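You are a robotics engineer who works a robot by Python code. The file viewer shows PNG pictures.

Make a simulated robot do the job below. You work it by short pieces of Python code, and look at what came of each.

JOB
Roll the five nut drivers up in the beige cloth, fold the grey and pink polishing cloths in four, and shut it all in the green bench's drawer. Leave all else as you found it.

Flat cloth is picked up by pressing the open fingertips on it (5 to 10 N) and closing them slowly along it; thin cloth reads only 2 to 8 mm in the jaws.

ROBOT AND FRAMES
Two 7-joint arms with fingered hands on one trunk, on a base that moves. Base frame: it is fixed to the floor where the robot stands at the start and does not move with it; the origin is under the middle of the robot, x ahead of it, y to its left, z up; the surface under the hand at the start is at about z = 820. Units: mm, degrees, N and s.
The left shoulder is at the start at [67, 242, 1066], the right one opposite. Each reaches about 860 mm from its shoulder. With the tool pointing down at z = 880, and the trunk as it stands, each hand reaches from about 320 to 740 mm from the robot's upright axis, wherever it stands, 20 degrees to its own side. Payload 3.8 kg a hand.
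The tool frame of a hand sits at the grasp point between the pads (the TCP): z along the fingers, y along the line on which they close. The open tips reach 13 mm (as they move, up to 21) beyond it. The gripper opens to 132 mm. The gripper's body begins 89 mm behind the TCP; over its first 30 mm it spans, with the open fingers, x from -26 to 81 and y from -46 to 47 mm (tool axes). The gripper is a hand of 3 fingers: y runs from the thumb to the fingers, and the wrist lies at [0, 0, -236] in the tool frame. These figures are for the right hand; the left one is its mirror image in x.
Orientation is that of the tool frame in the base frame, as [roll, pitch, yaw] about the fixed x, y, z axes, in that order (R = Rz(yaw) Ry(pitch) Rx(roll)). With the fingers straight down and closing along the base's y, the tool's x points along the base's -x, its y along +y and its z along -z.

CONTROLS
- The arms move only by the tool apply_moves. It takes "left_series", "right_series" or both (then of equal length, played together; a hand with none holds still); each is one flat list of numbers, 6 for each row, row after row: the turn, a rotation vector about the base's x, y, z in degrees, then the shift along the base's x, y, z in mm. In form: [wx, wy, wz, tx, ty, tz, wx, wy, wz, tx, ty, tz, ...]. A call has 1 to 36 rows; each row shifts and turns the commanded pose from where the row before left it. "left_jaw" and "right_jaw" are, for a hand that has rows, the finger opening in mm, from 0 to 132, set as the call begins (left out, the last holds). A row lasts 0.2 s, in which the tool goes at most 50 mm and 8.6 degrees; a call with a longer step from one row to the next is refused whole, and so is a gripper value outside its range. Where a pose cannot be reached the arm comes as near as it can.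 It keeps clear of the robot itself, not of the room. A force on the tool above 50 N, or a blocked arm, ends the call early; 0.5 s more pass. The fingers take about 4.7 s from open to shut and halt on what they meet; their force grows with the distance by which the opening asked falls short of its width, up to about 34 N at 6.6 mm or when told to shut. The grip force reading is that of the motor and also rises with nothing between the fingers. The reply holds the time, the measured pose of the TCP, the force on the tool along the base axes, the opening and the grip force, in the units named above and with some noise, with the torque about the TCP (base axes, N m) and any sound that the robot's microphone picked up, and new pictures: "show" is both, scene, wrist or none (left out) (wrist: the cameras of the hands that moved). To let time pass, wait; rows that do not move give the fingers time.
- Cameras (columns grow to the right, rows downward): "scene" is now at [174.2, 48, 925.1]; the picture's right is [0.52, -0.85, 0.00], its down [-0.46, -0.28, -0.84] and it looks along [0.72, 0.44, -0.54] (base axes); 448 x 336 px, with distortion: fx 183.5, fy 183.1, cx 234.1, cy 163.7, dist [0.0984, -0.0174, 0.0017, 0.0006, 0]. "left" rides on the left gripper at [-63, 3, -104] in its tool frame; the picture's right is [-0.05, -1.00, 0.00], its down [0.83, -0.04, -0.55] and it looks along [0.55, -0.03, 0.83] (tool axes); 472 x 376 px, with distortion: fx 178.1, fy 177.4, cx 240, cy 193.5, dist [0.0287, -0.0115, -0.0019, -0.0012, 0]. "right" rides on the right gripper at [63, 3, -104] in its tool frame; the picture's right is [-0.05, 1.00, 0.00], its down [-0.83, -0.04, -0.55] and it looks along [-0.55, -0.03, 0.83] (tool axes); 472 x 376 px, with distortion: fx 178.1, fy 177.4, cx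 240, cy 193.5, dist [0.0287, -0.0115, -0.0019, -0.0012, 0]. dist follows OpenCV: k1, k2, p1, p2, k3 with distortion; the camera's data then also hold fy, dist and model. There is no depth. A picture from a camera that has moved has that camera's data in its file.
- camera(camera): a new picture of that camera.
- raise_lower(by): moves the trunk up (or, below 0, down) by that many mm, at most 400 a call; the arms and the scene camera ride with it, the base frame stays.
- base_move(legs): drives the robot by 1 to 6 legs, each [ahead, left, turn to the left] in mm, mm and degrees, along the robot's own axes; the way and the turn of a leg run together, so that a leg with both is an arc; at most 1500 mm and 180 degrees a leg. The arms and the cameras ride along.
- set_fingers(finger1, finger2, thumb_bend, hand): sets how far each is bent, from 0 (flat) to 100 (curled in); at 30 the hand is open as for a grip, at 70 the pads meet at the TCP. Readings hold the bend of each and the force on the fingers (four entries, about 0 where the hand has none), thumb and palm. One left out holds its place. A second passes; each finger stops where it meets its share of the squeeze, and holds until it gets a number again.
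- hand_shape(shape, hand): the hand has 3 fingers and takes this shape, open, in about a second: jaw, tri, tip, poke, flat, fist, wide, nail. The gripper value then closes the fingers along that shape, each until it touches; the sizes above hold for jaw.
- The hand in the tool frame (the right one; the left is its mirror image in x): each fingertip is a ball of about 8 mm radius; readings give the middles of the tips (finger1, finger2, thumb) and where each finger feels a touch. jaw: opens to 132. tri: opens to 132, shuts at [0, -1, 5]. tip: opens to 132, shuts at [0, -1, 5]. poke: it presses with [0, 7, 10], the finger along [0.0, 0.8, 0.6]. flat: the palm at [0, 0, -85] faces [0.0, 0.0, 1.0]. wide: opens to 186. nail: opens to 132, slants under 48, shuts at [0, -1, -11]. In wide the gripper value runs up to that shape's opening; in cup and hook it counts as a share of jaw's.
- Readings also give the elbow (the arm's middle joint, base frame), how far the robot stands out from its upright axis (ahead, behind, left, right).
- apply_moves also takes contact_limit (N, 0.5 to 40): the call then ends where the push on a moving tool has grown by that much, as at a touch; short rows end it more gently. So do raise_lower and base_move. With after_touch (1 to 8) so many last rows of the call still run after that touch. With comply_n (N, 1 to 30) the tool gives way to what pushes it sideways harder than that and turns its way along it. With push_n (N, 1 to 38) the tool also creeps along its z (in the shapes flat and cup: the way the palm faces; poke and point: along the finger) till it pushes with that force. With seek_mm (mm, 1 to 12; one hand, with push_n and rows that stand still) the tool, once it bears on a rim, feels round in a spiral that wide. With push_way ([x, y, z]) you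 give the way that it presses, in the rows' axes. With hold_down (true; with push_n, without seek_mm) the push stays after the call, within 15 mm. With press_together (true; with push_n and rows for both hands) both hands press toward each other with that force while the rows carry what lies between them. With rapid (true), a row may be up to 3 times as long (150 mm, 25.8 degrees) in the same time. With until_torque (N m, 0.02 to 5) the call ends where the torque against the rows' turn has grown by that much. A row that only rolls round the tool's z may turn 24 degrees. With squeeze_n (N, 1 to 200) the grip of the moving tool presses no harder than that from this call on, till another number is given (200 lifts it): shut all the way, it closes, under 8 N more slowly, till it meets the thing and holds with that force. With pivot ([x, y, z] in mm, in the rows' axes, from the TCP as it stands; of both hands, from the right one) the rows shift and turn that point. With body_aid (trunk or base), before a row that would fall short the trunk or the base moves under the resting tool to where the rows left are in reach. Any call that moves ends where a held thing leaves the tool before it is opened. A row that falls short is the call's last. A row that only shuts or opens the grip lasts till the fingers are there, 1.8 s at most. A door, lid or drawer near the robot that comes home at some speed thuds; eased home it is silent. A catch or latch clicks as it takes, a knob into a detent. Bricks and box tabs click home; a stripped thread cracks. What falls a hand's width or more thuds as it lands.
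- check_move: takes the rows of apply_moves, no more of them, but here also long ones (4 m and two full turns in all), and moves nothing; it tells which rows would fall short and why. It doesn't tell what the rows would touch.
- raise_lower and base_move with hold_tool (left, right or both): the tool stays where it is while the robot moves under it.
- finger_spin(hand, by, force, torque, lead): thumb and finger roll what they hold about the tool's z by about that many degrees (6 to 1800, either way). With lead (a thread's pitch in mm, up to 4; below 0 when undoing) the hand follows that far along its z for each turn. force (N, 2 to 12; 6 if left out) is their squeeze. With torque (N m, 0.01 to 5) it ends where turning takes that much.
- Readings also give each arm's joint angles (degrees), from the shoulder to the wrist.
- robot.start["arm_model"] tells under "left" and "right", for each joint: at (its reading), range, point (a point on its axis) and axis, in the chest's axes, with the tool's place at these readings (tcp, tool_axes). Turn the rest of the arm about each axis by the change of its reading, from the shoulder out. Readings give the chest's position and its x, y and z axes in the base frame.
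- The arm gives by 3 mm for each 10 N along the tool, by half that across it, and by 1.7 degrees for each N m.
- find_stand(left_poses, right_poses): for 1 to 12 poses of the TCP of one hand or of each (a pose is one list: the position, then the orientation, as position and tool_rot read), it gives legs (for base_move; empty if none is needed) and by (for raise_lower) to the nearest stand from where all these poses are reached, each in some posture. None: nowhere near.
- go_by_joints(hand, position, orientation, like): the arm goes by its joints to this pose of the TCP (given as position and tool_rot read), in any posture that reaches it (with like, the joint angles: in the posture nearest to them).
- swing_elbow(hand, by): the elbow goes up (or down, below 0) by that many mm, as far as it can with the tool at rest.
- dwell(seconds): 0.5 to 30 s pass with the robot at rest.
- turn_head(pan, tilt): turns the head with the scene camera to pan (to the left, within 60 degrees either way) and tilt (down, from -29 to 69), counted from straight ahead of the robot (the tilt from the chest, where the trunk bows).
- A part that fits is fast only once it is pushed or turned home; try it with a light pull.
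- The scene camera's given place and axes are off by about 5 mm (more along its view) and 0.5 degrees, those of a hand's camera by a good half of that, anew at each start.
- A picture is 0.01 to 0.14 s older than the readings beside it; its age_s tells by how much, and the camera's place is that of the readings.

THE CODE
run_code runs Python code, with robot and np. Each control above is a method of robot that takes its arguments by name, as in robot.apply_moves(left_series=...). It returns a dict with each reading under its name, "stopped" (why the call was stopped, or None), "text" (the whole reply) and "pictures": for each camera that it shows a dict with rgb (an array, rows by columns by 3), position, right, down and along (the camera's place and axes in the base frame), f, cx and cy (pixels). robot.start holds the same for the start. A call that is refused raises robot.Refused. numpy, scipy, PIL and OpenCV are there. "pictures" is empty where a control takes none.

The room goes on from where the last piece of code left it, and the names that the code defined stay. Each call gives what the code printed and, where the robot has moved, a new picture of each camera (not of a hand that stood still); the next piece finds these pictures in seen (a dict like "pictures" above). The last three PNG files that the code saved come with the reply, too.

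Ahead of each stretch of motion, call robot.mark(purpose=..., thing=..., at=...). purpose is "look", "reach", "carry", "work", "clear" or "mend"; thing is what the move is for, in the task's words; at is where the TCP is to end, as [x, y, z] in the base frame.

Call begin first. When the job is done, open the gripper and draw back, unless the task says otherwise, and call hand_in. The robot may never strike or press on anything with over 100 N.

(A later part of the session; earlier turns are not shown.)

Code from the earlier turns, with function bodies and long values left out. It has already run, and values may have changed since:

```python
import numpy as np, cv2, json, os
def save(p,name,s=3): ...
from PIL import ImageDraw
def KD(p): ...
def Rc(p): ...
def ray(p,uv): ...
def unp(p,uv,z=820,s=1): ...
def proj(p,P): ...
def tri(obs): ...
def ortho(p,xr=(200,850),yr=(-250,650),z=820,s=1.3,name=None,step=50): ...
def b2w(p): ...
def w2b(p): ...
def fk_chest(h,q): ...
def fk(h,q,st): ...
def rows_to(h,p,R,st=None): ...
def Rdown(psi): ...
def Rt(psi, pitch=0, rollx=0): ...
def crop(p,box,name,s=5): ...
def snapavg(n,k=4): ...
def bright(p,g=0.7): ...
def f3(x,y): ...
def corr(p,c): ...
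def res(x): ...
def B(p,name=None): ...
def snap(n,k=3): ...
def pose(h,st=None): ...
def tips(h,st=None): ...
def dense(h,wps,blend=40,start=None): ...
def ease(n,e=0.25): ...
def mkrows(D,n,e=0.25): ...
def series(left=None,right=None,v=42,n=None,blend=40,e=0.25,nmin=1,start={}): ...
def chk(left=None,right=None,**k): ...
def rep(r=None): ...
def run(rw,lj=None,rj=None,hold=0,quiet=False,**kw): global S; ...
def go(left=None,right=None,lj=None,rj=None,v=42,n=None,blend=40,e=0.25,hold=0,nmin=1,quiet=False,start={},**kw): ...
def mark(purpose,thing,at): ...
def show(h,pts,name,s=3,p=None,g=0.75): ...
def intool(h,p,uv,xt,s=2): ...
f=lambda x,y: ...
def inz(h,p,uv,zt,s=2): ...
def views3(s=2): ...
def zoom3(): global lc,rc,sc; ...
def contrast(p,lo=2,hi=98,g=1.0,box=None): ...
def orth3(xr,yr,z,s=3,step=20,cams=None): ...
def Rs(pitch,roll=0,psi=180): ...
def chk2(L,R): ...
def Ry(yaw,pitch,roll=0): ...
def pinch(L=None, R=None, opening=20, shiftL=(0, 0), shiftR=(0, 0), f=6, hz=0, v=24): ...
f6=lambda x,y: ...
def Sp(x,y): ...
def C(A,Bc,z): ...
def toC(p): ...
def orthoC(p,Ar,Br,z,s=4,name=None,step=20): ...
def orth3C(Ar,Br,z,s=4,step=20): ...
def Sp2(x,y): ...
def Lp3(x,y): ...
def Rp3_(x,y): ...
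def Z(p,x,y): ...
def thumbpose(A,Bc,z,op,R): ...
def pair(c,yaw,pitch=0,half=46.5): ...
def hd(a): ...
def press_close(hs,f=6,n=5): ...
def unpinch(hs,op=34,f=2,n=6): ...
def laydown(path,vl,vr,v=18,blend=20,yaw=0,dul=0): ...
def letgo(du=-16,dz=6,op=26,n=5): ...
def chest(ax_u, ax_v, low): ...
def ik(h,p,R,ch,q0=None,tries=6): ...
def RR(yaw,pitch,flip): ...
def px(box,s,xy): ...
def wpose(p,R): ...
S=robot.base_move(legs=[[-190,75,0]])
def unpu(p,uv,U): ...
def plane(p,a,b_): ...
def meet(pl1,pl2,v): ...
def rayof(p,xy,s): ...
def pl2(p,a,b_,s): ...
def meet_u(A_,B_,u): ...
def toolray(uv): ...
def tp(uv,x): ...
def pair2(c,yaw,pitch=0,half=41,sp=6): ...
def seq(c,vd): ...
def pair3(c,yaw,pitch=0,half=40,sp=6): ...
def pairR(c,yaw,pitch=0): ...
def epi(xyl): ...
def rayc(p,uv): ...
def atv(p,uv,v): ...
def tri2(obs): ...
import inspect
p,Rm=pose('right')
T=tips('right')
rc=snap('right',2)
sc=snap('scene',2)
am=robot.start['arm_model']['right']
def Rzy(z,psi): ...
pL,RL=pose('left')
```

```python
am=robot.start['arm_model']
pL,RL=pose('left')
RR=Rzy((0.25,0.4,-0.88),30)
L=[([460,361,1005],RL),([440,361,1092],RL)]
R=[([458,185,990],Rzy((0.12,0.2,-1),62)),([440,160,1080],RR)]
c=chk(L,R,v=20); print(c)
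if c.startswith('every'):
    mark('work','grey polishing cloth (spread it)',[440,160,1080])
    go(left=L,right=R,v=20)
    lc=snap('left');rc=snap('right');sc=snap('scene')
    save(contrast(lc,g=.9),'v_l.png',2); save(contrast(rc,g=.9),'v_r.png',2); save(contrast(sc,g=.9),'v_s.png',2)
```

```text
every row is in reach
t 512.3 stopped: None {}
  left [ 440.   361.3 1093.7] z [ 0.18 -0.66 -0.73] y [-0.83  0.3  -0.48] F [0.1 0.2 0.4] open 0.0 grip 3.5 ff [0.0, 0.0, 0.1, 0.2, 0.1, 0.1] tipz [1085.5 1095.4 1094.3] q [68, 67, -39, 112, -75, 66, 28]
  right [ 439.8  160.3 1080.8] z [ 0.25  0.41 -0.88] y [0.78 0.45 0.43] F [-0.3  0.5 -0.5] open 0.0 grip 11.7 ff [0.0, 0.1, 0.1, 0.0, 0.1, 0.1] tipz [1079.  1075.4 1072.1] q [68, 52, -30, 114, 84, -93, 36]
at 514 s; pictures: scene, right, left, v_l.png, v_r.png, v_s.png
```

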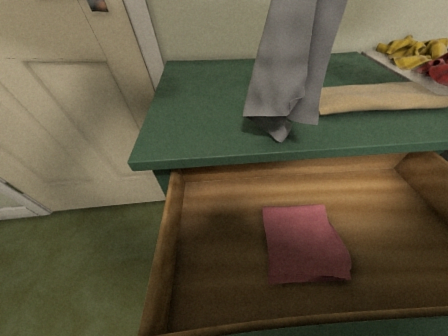

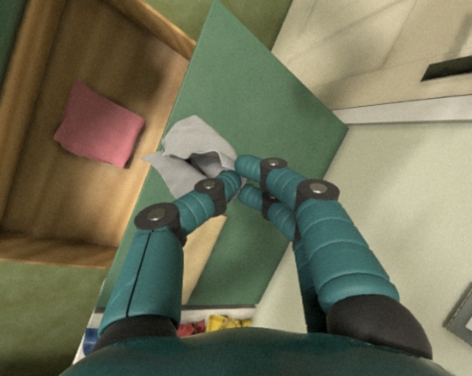

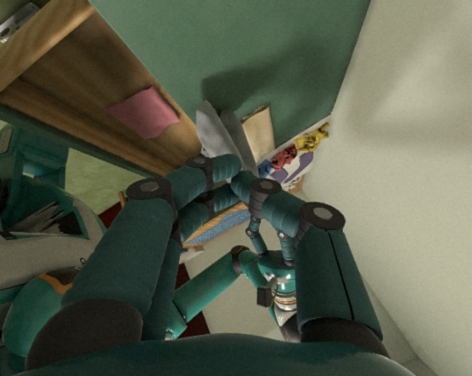

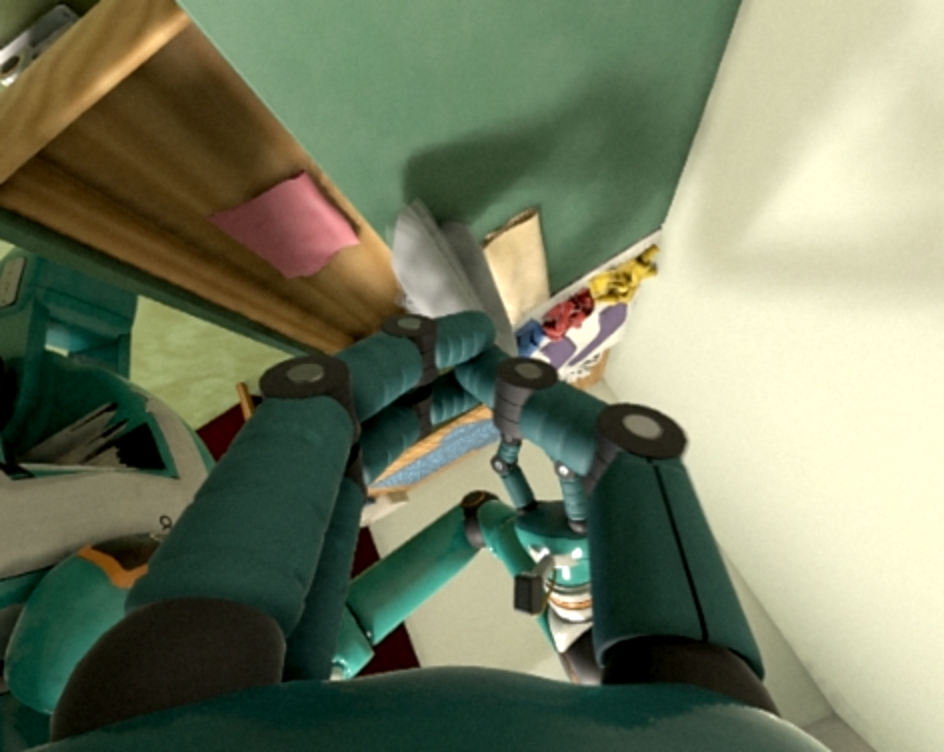

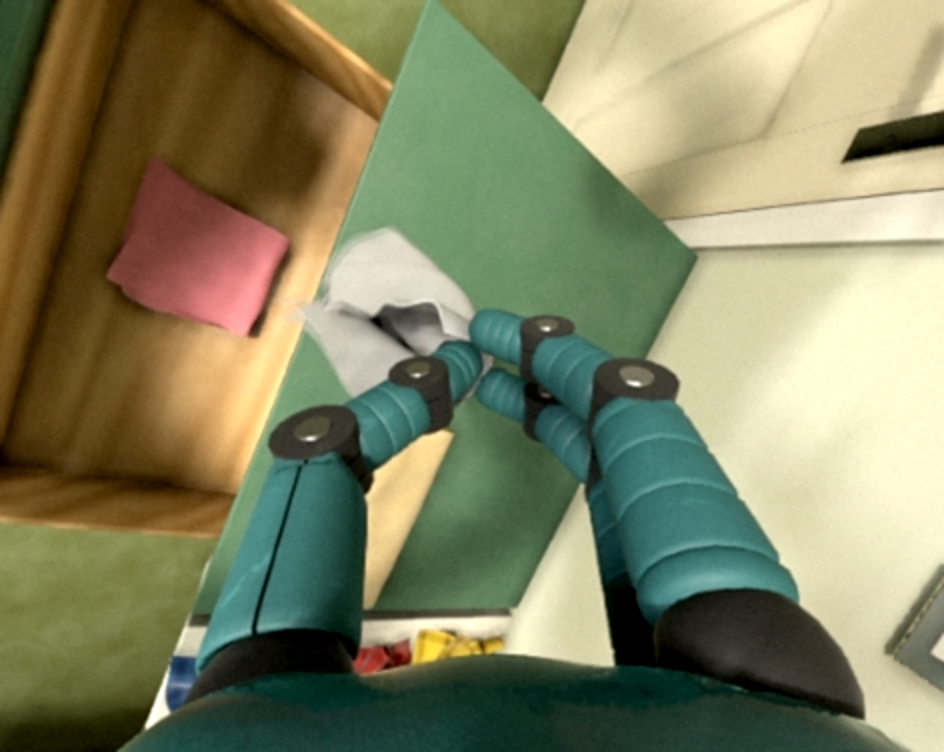

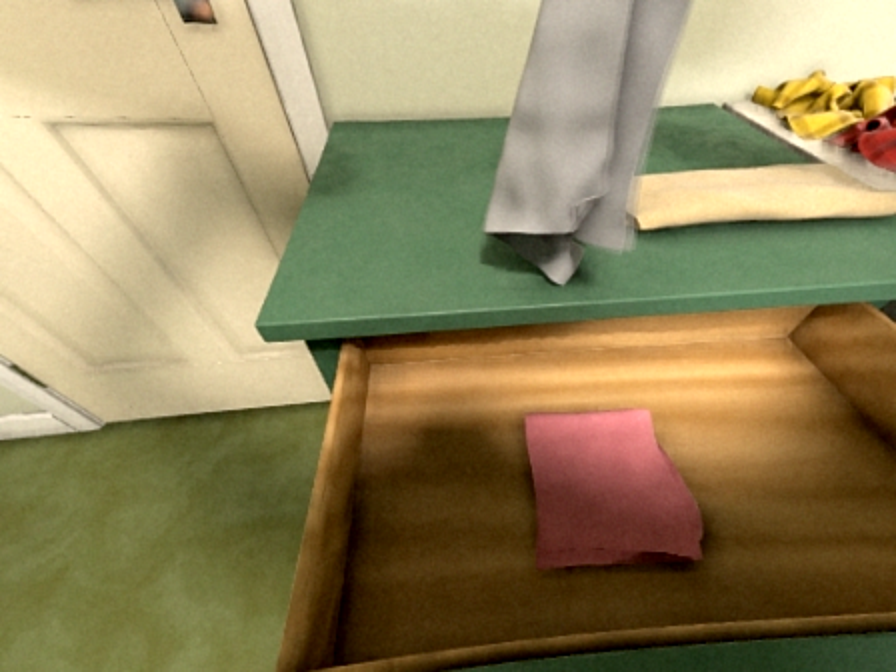

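```python
import time
time.sleep(1.5)
lc=snap('left');rc=snap('right');sc=snap('scene')
crop(contrast(sc,box=(230,0,360,150)),(230,0,360,150),'c_s.png',s=6)
crop(contrast(rc,box=(135,100,265,215)),(135,100,265,215),'c_r.png',s=7)
crop(contrast(lc,box=(180,85,280,190)),(180,85,280,190),'c_l.png',s=8)
```

```text
at 514 s; pictures: c_s.png, c_r.png, c_l.png
```

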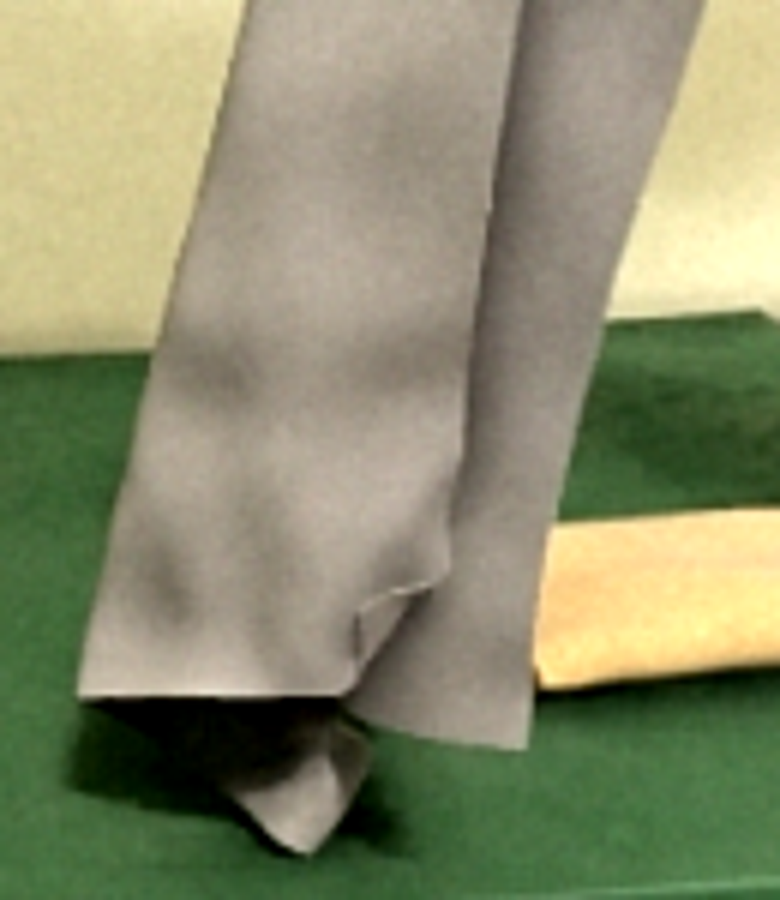

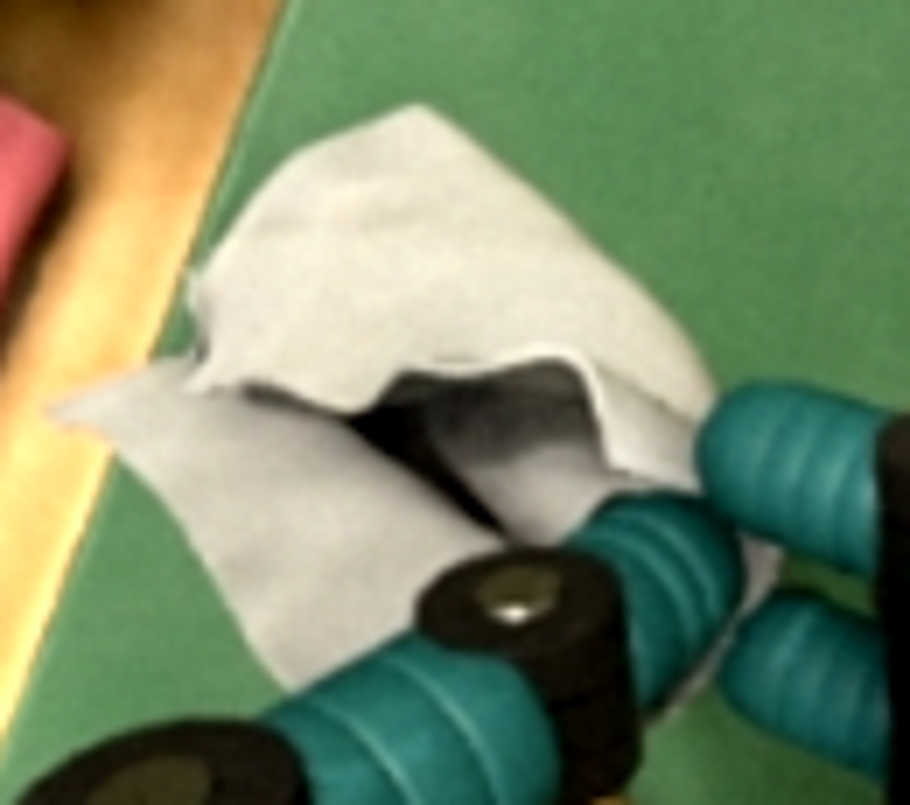

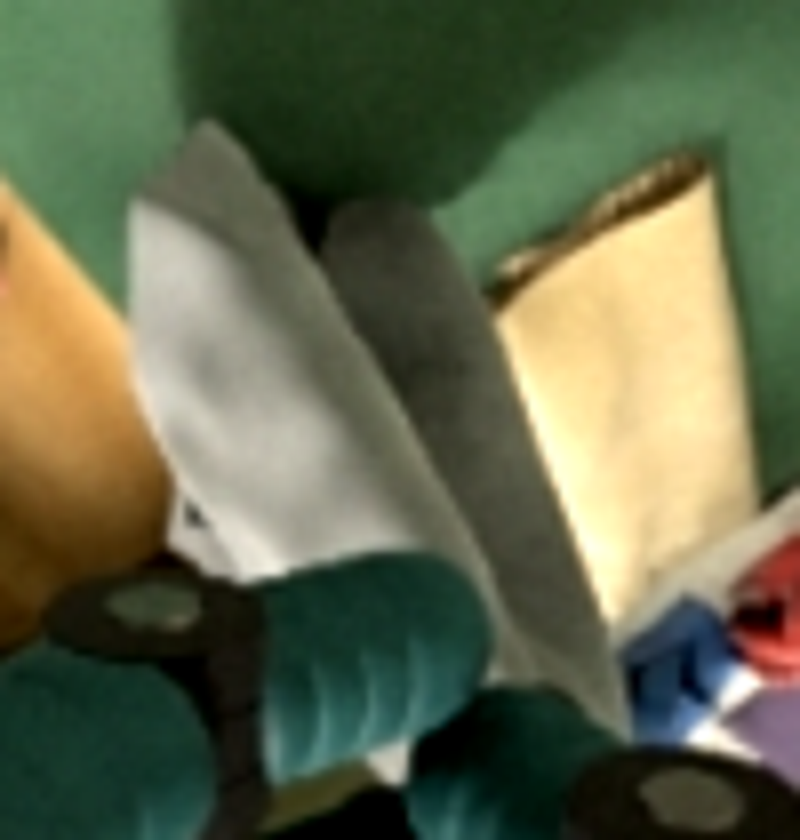

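```python
bs=(230,0);br=(135,100);bl=(180,85)
for nm,a,b in (('D',(527,748),(50,412)),('T',(440,582),(195,385)),('T2',(345,692),(192,285)),('leftfold',(82,695),(418,105))):
    print(nm,tri2([(sc,px(bs,6,a)),(rc,px(br,7,b))]))
print('low',unp(sc,px(bs,6,(305,853)),818))
print(tri2([(sc,px(bs,6,(82,695))),(lc,px(bl,8,(133,200)))]))
print(tri2([(sc,px(bs,6,(82,695))),(lc,px(bl,8,(208,120)))]))
for a in ((520,0),(490,200),(462,450),(703,0),(600,340),(245,0)):
    print(a, rayc(sc,px(bs,6,a),0,420) if False else '')
```

```text
D (array([379. , 124.1, 884.6]), [1.9, 1.9])
T (array([400.5, 144.4, 914.5]), [0.9, 0.9])
T2 (array([395.2, 161.6, 891.7]), [0.8, 0.8])
leftfold (array([425.4, 219. , 875.4]), [0.9, 0.9])
low [[422.04 148.87 818.  ]]
(array([426.8, 219.7, 872.1]), [2.5, 2.5])
(array([449.9, 215.2, 858.3]), [1.0, 1.0])
(520, 0) 
(490, 200) 
(462, 450) 
(703, 0) 
(600, 340) 
(245, 0) 
at 514 s; pictures: none, as the robot has not moved
```

```python
T=tips('right'); print('gap',np.linalg.norm((T[0]+T[1])/2-T[2]))
ch=chest(S) if len(inspect.signature(chest).parameters) else chest()
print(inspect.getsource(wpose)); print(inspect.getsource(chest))
def ikb(h,p,R,q0=None):
    Mz=np.c_[b2w([1,0,0]),b2w([0,1,0]),b2w([0,0,1])]
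    return ik(h,b2w(np.array(p,float)),Mz@R,ch,q0=q0 if q0 is not None else S[h+'_joint angles'],tries=1)
for p in ((440,170,1120),(400,190,1120),(400,170,1080),(350,190,1040)):
    for zz in ((0,0,-1),(0.2,0,-1),(0.2,-0.15,-1),(0.1,0.2,-1)):
        print(p,zz,[ikb('right',p,Rzy(zz,psi),[70,45,-40,110,85,-100,36-(psi-30)]) for psi in (195,215)])
```

```text
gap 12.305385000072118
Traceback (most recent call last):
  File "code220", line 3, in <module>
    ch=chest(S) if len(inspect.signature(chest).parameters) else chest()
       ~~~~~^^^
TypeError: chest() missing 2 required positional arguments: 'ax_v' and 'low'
at 514 s; pictures: none, as the robot has not moved
```

```python
print({k:S[k] for k in S if 'chest' in k})
for p in ((440,170,1120),(400,190,1120),(400,170,1080),(350,190,1040)):
    for zz in ((0,0,-1),(0.2,0,-1),(0.1,0.2,-1)):
        o=[]
        for psi in (195,215):
            W=[(np.array(p)*0.5+pose('right')[0]*0.5,Rzy((0.15,0.2,-1),110)),(p,Rzy(zz,psi))]
            o.append(chk(None,W,v=40)[:110])
        print(p,zz,o)
```

```text
{'chest position': [-106.1, 239.8, 1183.9], 'chest axes': [[0.9501, 0.2888, -0.1176], [-0.2909, 0.9568, 0.0], [0.1125, 0.0342, 0.9931]]}
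(440, 170, 1120) (0, 0, -1) ['every row is in reach', 'every row is in reach']
(440, 170, 1120) (0.2, 0, -1) ['every row is in reach', 'every row is in reach']
(440, 170, 1120) (0.1, 0.2, -1) ['every row is in reach', 'every row is in reach']
(400, 190, 1120) (0, 0, -1) ['every row is in reach', 'every row is in reach']
(400, 190, 1120) (0.2, 0, -1) ['every row is in reach', 'every row is in reach']
(400, 190, 1120) (0.1, 0.2, -1) ['every row is in reach', 'every row is in reach']
(400, 170, 1080) (0, 0, -1) ['every row is in reach', 'every row is in reach']
(400, 170, 1080) (0.2, 0, -1) ['every row is in reach', 'every row is in reach']
(400, 170, 1080) (0.1, 0.2, -1) ['every row is in reach', 'every row is in reach']
(350, 190, 1040) (0, 0, -1) ['every row is in reach', 'every row is in reach']
(350, 190, 1040) (0.2, 0, -1) ['every row is in reach', 'every row is in reach']
(350, 190, 1040) (0.1, 0.2, -1) ['every row is in reach', 'every row is in reach']
at 514 s; pictures: scene
```

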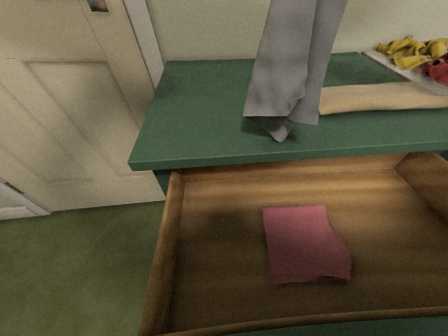

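```python
for zz in ((0,-0.3,-1),(0,-0.2,-1),(0,-0.1,-1),(0,0,-1)):
    R=[([432,165,1118],Rzy((0.1,0.4,-1),70)),([425,170,1128],Rzy((-0.05,0.1,-1),140)),([420,170,1128],Rzy(zz,212))]
    L=[([475,385,1020],Ry(-15,15,-45)),([485,372,945],Ry(-10,3,-58))]
    c=chk(L,R,v=42); print(zz,c[:300])
    if c.startswith('every'): break
if c.startswith('every'):
    mark('mend','grey polishing cloth (second corner)',[485,372,945])
    go(left=L,right=R,lj=42,v=42)
    time.sleep(2.5)
    lc=snap('left');rc=snap('right');sc=snap('scene')
    save(contrast(lc,g=.9),'v_l.png',2); save(contrast(rc,g=.9),'v_r.png',2); save(contrast(sc,g=.9),'v_s.png',2)
```

```text
(0, -0.3, -1) every row is in reach
t 520.1 stopped: None {}
  left [485.1 371.6 945.7] z [-0.12 -0.84 -0.53] y [-0.98  0.18 -0.06] F [-0.6 -0.6  0.6] open 43.2 grip 0.0 ff [0.0, 0.1, 0.0, 0.0, 0.0, 0.0] tipz [931.6 950.5 945.2] q [56, 49, -43, 76, -58, 74, 10]
  right [ 421.   170.  1127.8] z [ 0.   -0.29 -0.96] y [-0.84 -0.52  0.15] F [ 0.1  0.3 -0.1] open 0.0 grip 12.1 ff [0.0, 0.0, 0.0, 0.0, 0.0, 0.1] tipz [1125.1 1120.4 1122.6] q [117, 42, -83, 89, 109, -105, -143]
at 521 s; pictures: scene, right, left, v_l.png, v_r.png, v_s.png
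```

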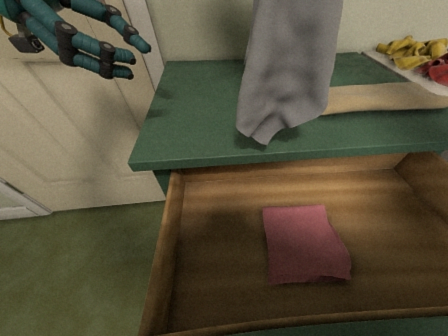

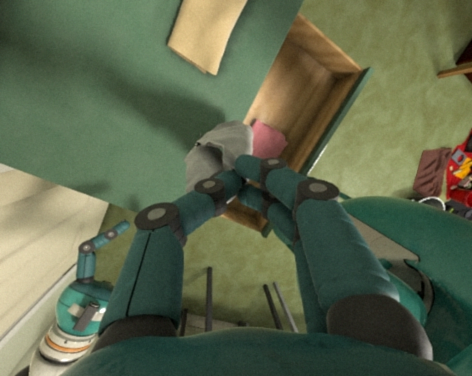

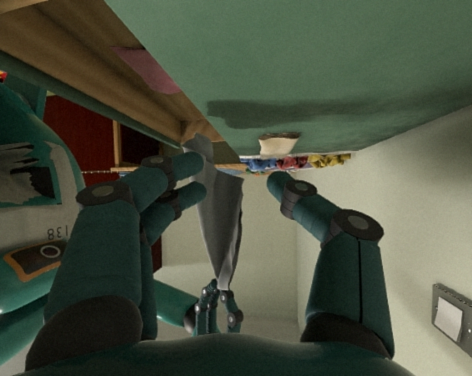

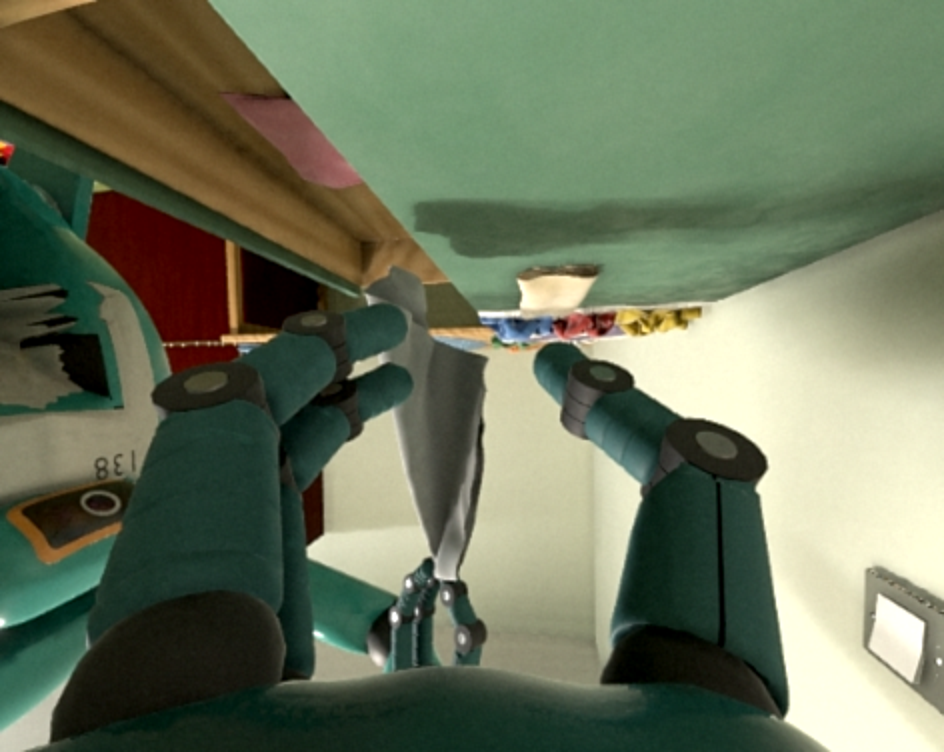

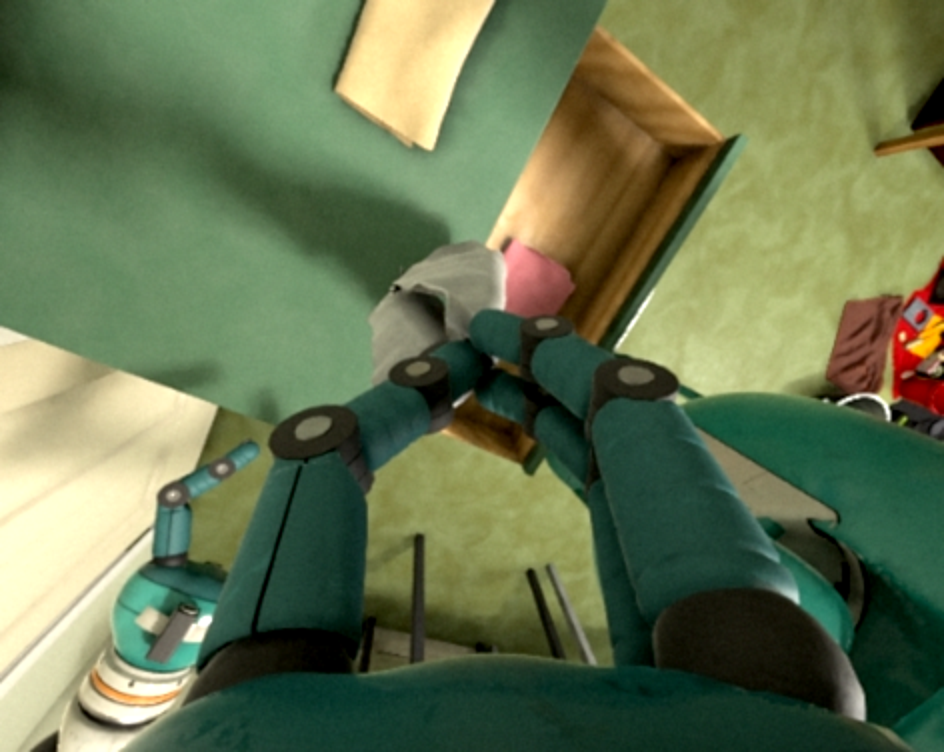

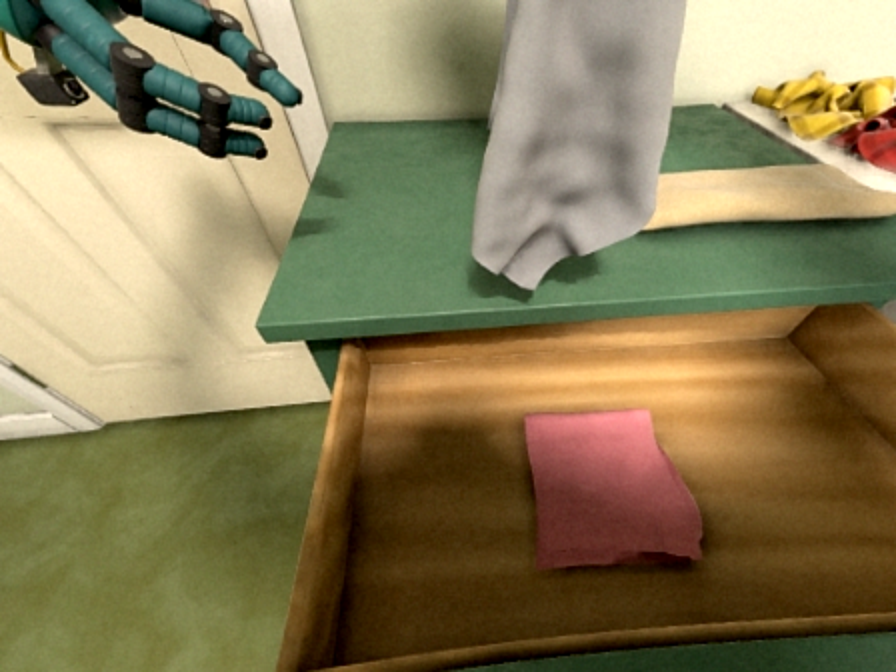

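```python
time.sleep(2)
lc=snap('left',4);rc=snap('right',4);sc=snap('scene',4)
crop(contrast(sc,box=(225,0,355,150)),(225,0,355,150),'c_s.png',s=6)
crop(contrast(rc,box=(170,105,280,225)),(170,105,280,225),'c_r.png',s=7)
crop(contrast(lc,box=(170,125,270,305)),(170,125,270,305),'c_l.png',s=6)
```

```text
at 521 s; pictures: c_s.png, c_r.png, c_l.png
```

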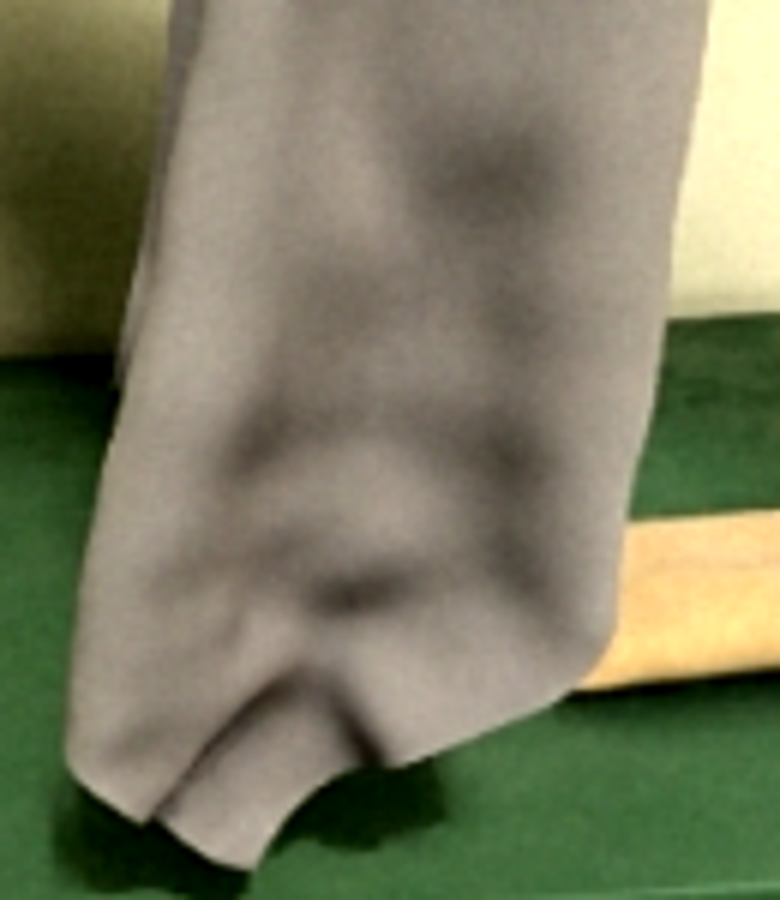

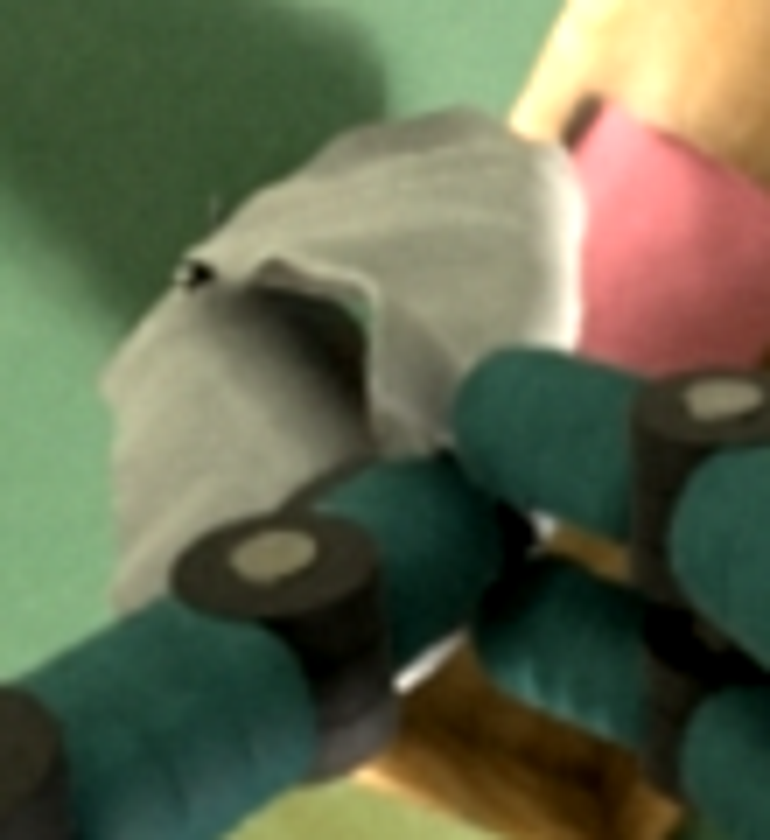

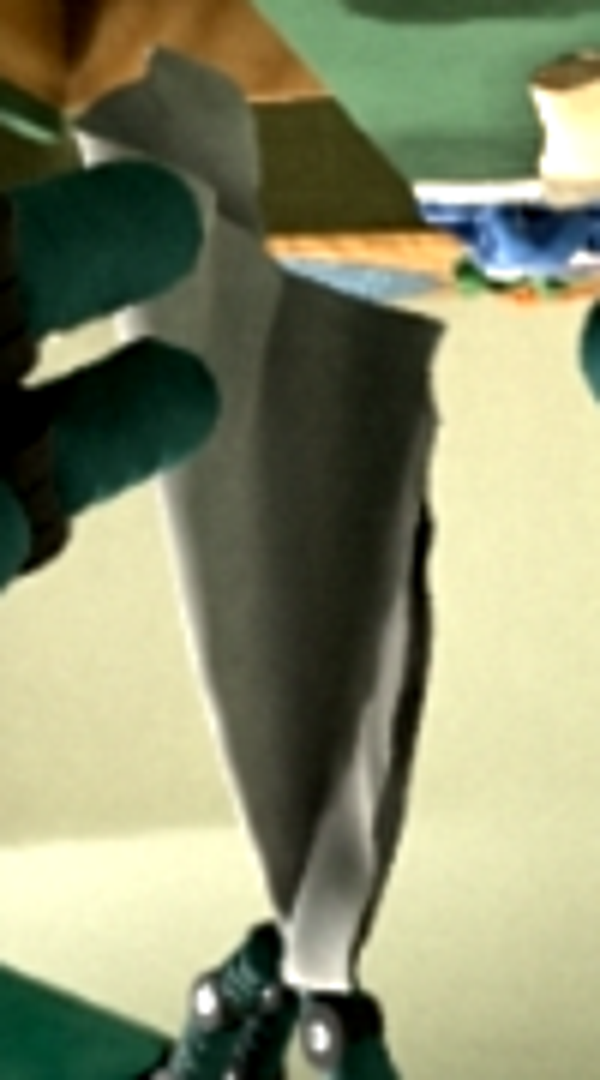

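```python
bs=(225,0);br=(170,105);bl=(170,125)
for b in ((102,385),(112,605),(180,275)):
    print(b,tri2([(lc,px(bl,6,(443,322))),(rc,px(br,7,b))]))
print('scene',tri2([(lc,px(bl,6,(443,322))),(sc,px(bs,6,(115,388)))]))
print('T',tri2([(lc,px(bl,6,(437,420))),(rc,px(br,7,(180,275)))]))
print('lowfold',tri2([(lc,px(bl,6,(72,125))),(sc,px(bs,6,(70,770)))]))
print('bottom',tri2([(lc,px(bl,6,(155,45))),(sc,px(bs,6,(250,868)))]))
print(lc['position'],rc['position'],sc['position'])
# rays of right camera points at several heights
for b in ((102,385),(112,605),(180,275),(260,265),(370,290),(375,440)):
    print(b,[unp(rc,px(br,7,b),z)[0].round(0).tolist() for z in (925,1000,1060,1100)])
```

```text
(102, 385) (array([473. , 212.6, 930.1]), [3.6, 3.6])
(112, 605) (array([463.8, 260.1, 933. ]), [11.4, 11.4])
(180, 275) (array([468.3, 180.4, 928.1]), [2.9, 2.9])
scene (array([470. , 214.3, 931.2]), [1.4, 1.4])
T (array([466.2, 177.6, 957. ]), [3.3, 3.3])
lowfold (array([381. , 234.9, 882.6]), [2.9, 2.9])
bottom (array([383.5, 187.5, 847.5]), [2.0, 2.0])
[504.22 491.18 945.91] [ 453.15  148.03 1244.85] [ 176.32  255.66 1038.94]
(102, 385) [[477.0, 213.0, 925.0], [471.0, 198.0, 1000.0], [467.0, 186.0, 1060.0], [464.0, 178.0, 1100.0]]
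(112, 605) [[452.0, 265.0, 925.0], [453.0, 237.0, 1000.0], [453.0, 215.0, 1060.0], [453.0, 201.0, 1100.0]]
(180, 275) [[471.0, 180.0, 925.0], [467.0, 173.0, 1000.0], [464.0, 167.0, 1060.0], [461.0, 163.0, 1100.0]]
(260, 265) [[456.0, 169.0, 925.0], [455.0, 164.0, 1000.0], [455.0, 160.0, 1060.0], [454.0, 158.0, 1100.0]]
(370, 290) [[430.0, 162.0, 925.0], [435.0, 159.0, 1000.0], [440.0, 156.0, 1060.0], [443.0, 154.0, 1100.0]]
(375, 440) [[412.0, 195.0, 925.0], [421.0, 184.0, 1000.0], [429.0, 175.0, 1060.0], [434.0, 169.0, 1100.0]]
at 521 s; pictures: none, as the robot has not moved
```

```python
def curvematch(pa,A,pb,Bc):
    Bc=np.array(Bc,float); t=np.linspace(0,len(Bc)-1,200); Bd=np.c_[np.interp(t,range(len(Bc)),Bc[:,0]),np.interp(t,range(len(Bc)),Bc[:,1])]
    for a in A:
        rs=[tri2([(pa,np.array(a)),(pb,b)]) for b in Bd]; i=int(np.argmin([r[1][0] for r in rs])); print(np.round(a,1),rs[i])
A=[px(bl,6,a) for a in ((443,322),(430,380),(420,500),(400,650),(380,800),(365,920))]
print('scene');curvematch(lc,A,sc,[px(bs,6,b) for b in ((115,388),(135,280),(160,170),(170,0))])
print('right');curvematch(lc,A,rc,[px(br,7,b) for b in ((102,385),(115,420),(110,470),(118,540),(112,605),(130,640))])
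print('right bottom edge');curvematch(lc,[px(bl,6,a) for a in ((400,308),(350,290),(280,265))],rc,[px(br,7,b) for b in ((102,385),(115,420),(110,470),(118,540),(112,605),(130,640))])
# overlay
def ov(p,box,s,P,name):
    im=crop(contrast(p,box=box),box,name,s); d=ImageDraw.Draw(im)
    for q,c in P:
        uv=proj(p,np.array([q],float))[0]; x=(uv[0]-box[0]+.5)*s; y=(uv[1]-box[1]+.5)*s; d.ellipse([x-4,y-4,x+4,y+4],outline=c,width=2)
    im.save(name)
```

```text
scene
[243.4 178.2] (array([470. , 214.3, 931.2]), [1.4, 1.4])
[241.2 187.9] (array([465.8, 213. , 945.1]), [0.0, 0.0])
[239.6 207.9] (array([462. , 207.6, 977.3]), [0.1, 0.1])
[236.2 232.9] (array([ 455.7,  210.6, 1009.7]), [7.7, 7.7])
[232.9 257.9] (array([ 449.5,  219.3, 1027.6]), [25.9, 25.9])
[230.4 277.9] (array([ 446. ,  228.1, 1039.1]), [39.1, 39.1])
right
[243.4 178.2] (array([470.3, 219.8, 930.3]), [0.0, 0.0])
[241.2 187.9] (array([467.2, 223.2, 945.1]), [0.0, 0.0])
[239.6 207.9] (array([463.9, 220.3, 976. ]), [0.0, 0.0])
[236.2 232.9] (array([ 457.8,  217.6, 1015.8]), [0.0, 0.0])
[232.9 257.9] (array([ 452.1,  217.6, 1055.7]), [0.0, 0.0])
[230.4 277.9] (array([ 447.4,  207.3, 1092.7]), [1.7, 1.7])
right bottom edge
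[236.2 175.9] (array([462.4, 239.1, 927.9]), [0.0, 0.0])
[227.9 172.9] (array([454.5, 258.5, 925. ]), [0.0, 0.0])
[216.2 168.8] (array([443.7, 273.4, 920.8]), [0.8, 0.8])
at 521 s; pictures: none, as the robot has not moved
```

```python
for p in ((420,170,1128),(385,190,1128),(385,160,1100)):
    for zz in ((0.1,-0.27,-1),(0.15,-0.35,-1),(0,0,-1)):
        print(p,zz,[psi for psi in (230,240,250,260) if chk(None,[(p,Rzy(zz,psi))],v=40).startswith('every')])
for p in ((410,235,950),(440,225,950),(410,215,925)):
    for yaw in (-25,-40,-55,-70):
        print(p,yaw,[r for r in (-40,-50,-60,-70,-80,-90) if chk([(p,Ry(yaw,0,r))],None,v=40).startswith('every')])
```

```text
(420, 170, 1128) (0.1, -0.27, -1) [230, 240, 250]
(420, 170, 1128) (0.15, -0.35, -1) [230, 240, 250]
(420, 170, 1128) (0, 0, -1) [230, 240]
(385, 190, 1128) (0.1, -0.27, -1) [230, 240, 250]
(385, 190, 1128) (0.15, -0.35, -1) [230, 240, 250]
(385, 190, 1128) (0, 0, -1) [230, 240, 250]
(385, 160, 1100) (0.1, -0.27, -1) [230, 240, 250]
(385, 160, 1100) (0.15, -0.35, -1) [230, 240, 250]
(385, 160, 1100) (0, 0, -1) [230, 240, 250]
(410, 235, 950) -25 [-40, -50, -60, -70, -80, -90]
(410, 235, 950) -40 [-40, -50, -60, -70, -80, -90]
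(410, 235, 950) -55 [-40, -50, -60, -70]
(410, 235, 950) -70 [-40, -50]
(440, 225, 950) -25 [-40, -50, -60, -70, -80, -90]
(440, 225, 950) -40 [-40, -50, -60, -70, -80]
(440, 225, 950) -55 [-40, -50]
(440, 225, 950) -70 [-40]
(410, 215, 925) -25 [-40, -50, -60, -70, -80, -90]
(410, 215, 925) -40 [-40, -50, -60, -70, -80, -90]
(410, 215, 925) -55 [-40, -50, -60]
(410, 215, 925) -70 [-40, -50]
at 521 s; pictures: scene
```

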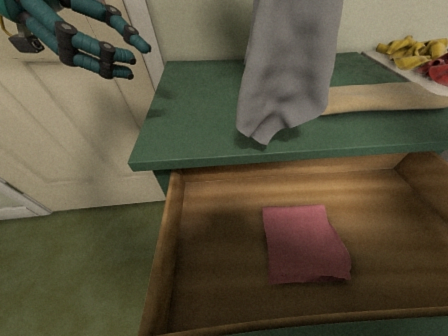

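```python
R=[([412,170,1128],Rzy((0.175,-0.245,-1),247))]
L=[([462,284,978],Ry(-44,0,-66))]
c=chk(L,R,v=14); print(c[:300])
if c.startswith('every'):
    mark('reach','grey polishing cloth (second corner)',[408,226,955])
    go(left=L,right=R,lj=30,v=14)
    time.sleep(2.8)
    lc=snap('left');rc=snap('right');sc=snap('scene')
    save(contrast(lc,g=.9),'v_l.png',2); save(contrast(rc,g=.9),'v_r.png',2); save(contrast(sc,g=.9),'v_s.png',2)
```

```text
every row is in reach
t 524.1 stopped: None {}
  left [461.2 283.2 977.4] z [-0.64 -0.66 -0.41] y [-0.72  0.69  0.01] F [-0.1 -0.2  0.3] open 28.9 grip 0.0 ff [0.1, 0.0, 0.1, 0.0, 0.1, 0.0] tipz [964.5 986.5 975.7] q [79, 20, -50, 26, -54, 111, -16]
  right [ 410.3  170.  1127.8] z [ 0.17 -0.24 -0.96] y [-0.38 -0.91  0.16] F [-0.3  0.5 -0.3] open 0.0 grip 12.3 ff [0.1, 0.0, 0.1, 0.0, 0.0, 0.1] tipz [1125.2 1120.4 1122.5] q [117, 47, -79, 102, 103, -101, -170]
at 524 s; pictures: scene, right, left, v_l.png, v_r.png, v_s.png
```

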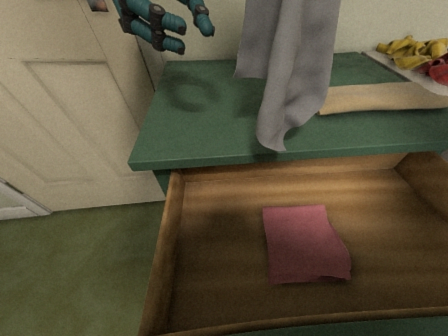

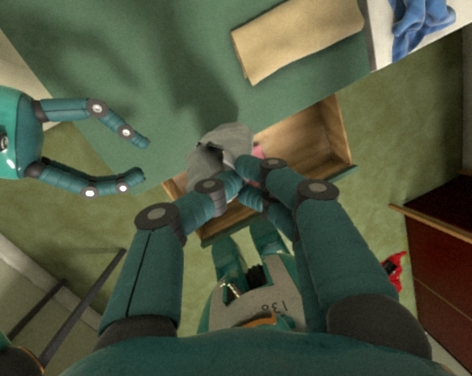

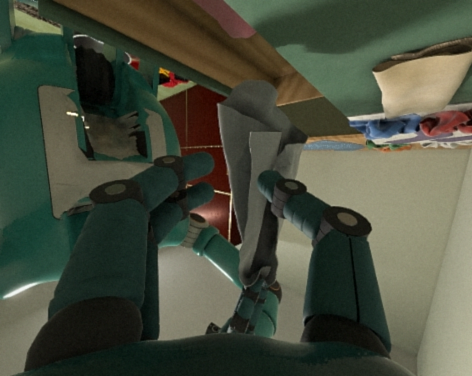

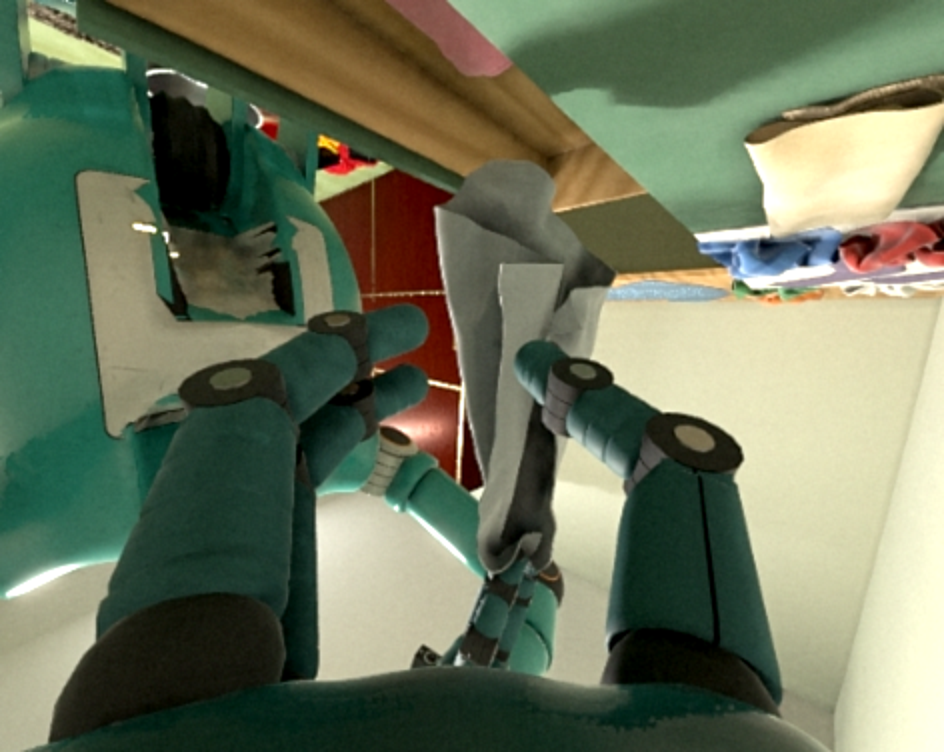

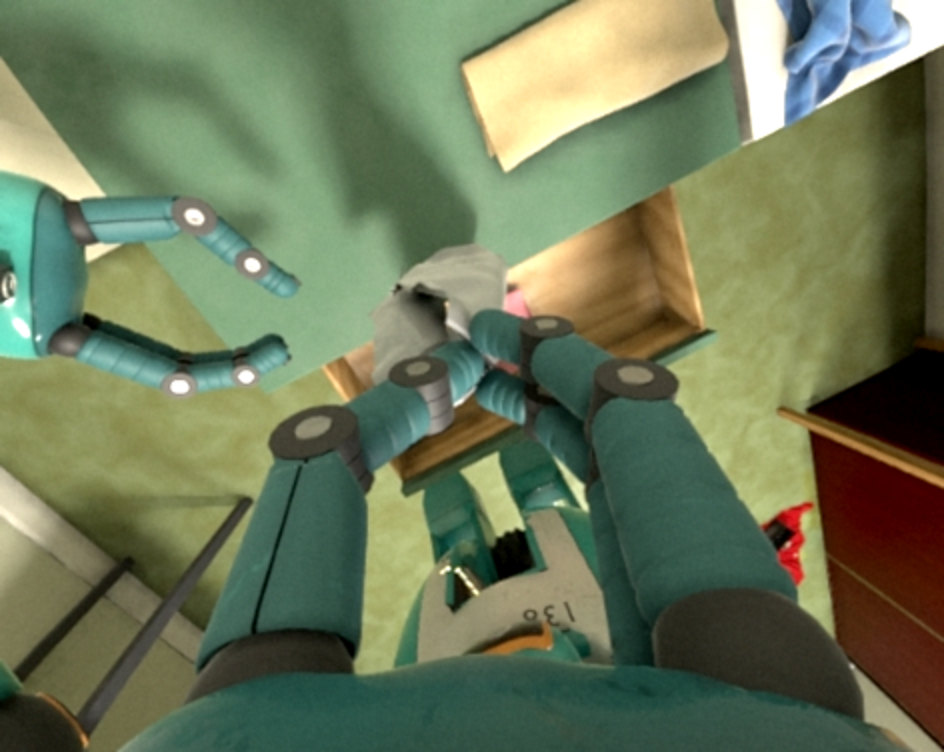

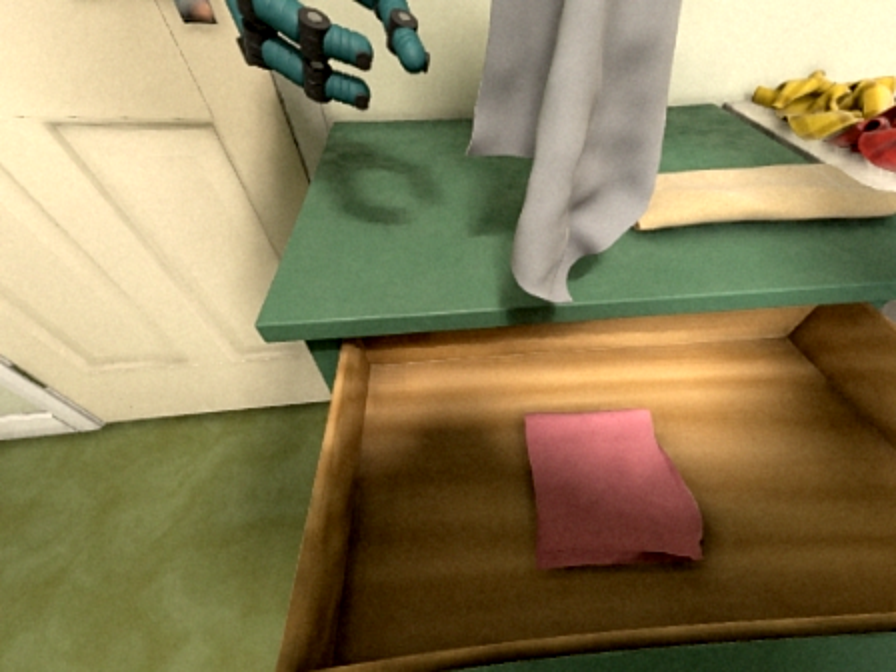

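```python
time.sleep(2)
lc=snap('left',4);rc=snap('right',4);sc=snap('scene',4)
crop(contrast(sc,box=(225,0,355,155)),(225,0,355,155),'c_s.png',s=6)
crop(contrast(lc,box=(200,70,320,300)),(200,70,320,300),'c_l.png',s=5)
crop(contrast(rc,box=(170,105,280,225)),(170,105,280,225),'c_r.png',s=7)
```

```text
at 524 s; pictures: c_s.png, c_l.png, c_r.png
```

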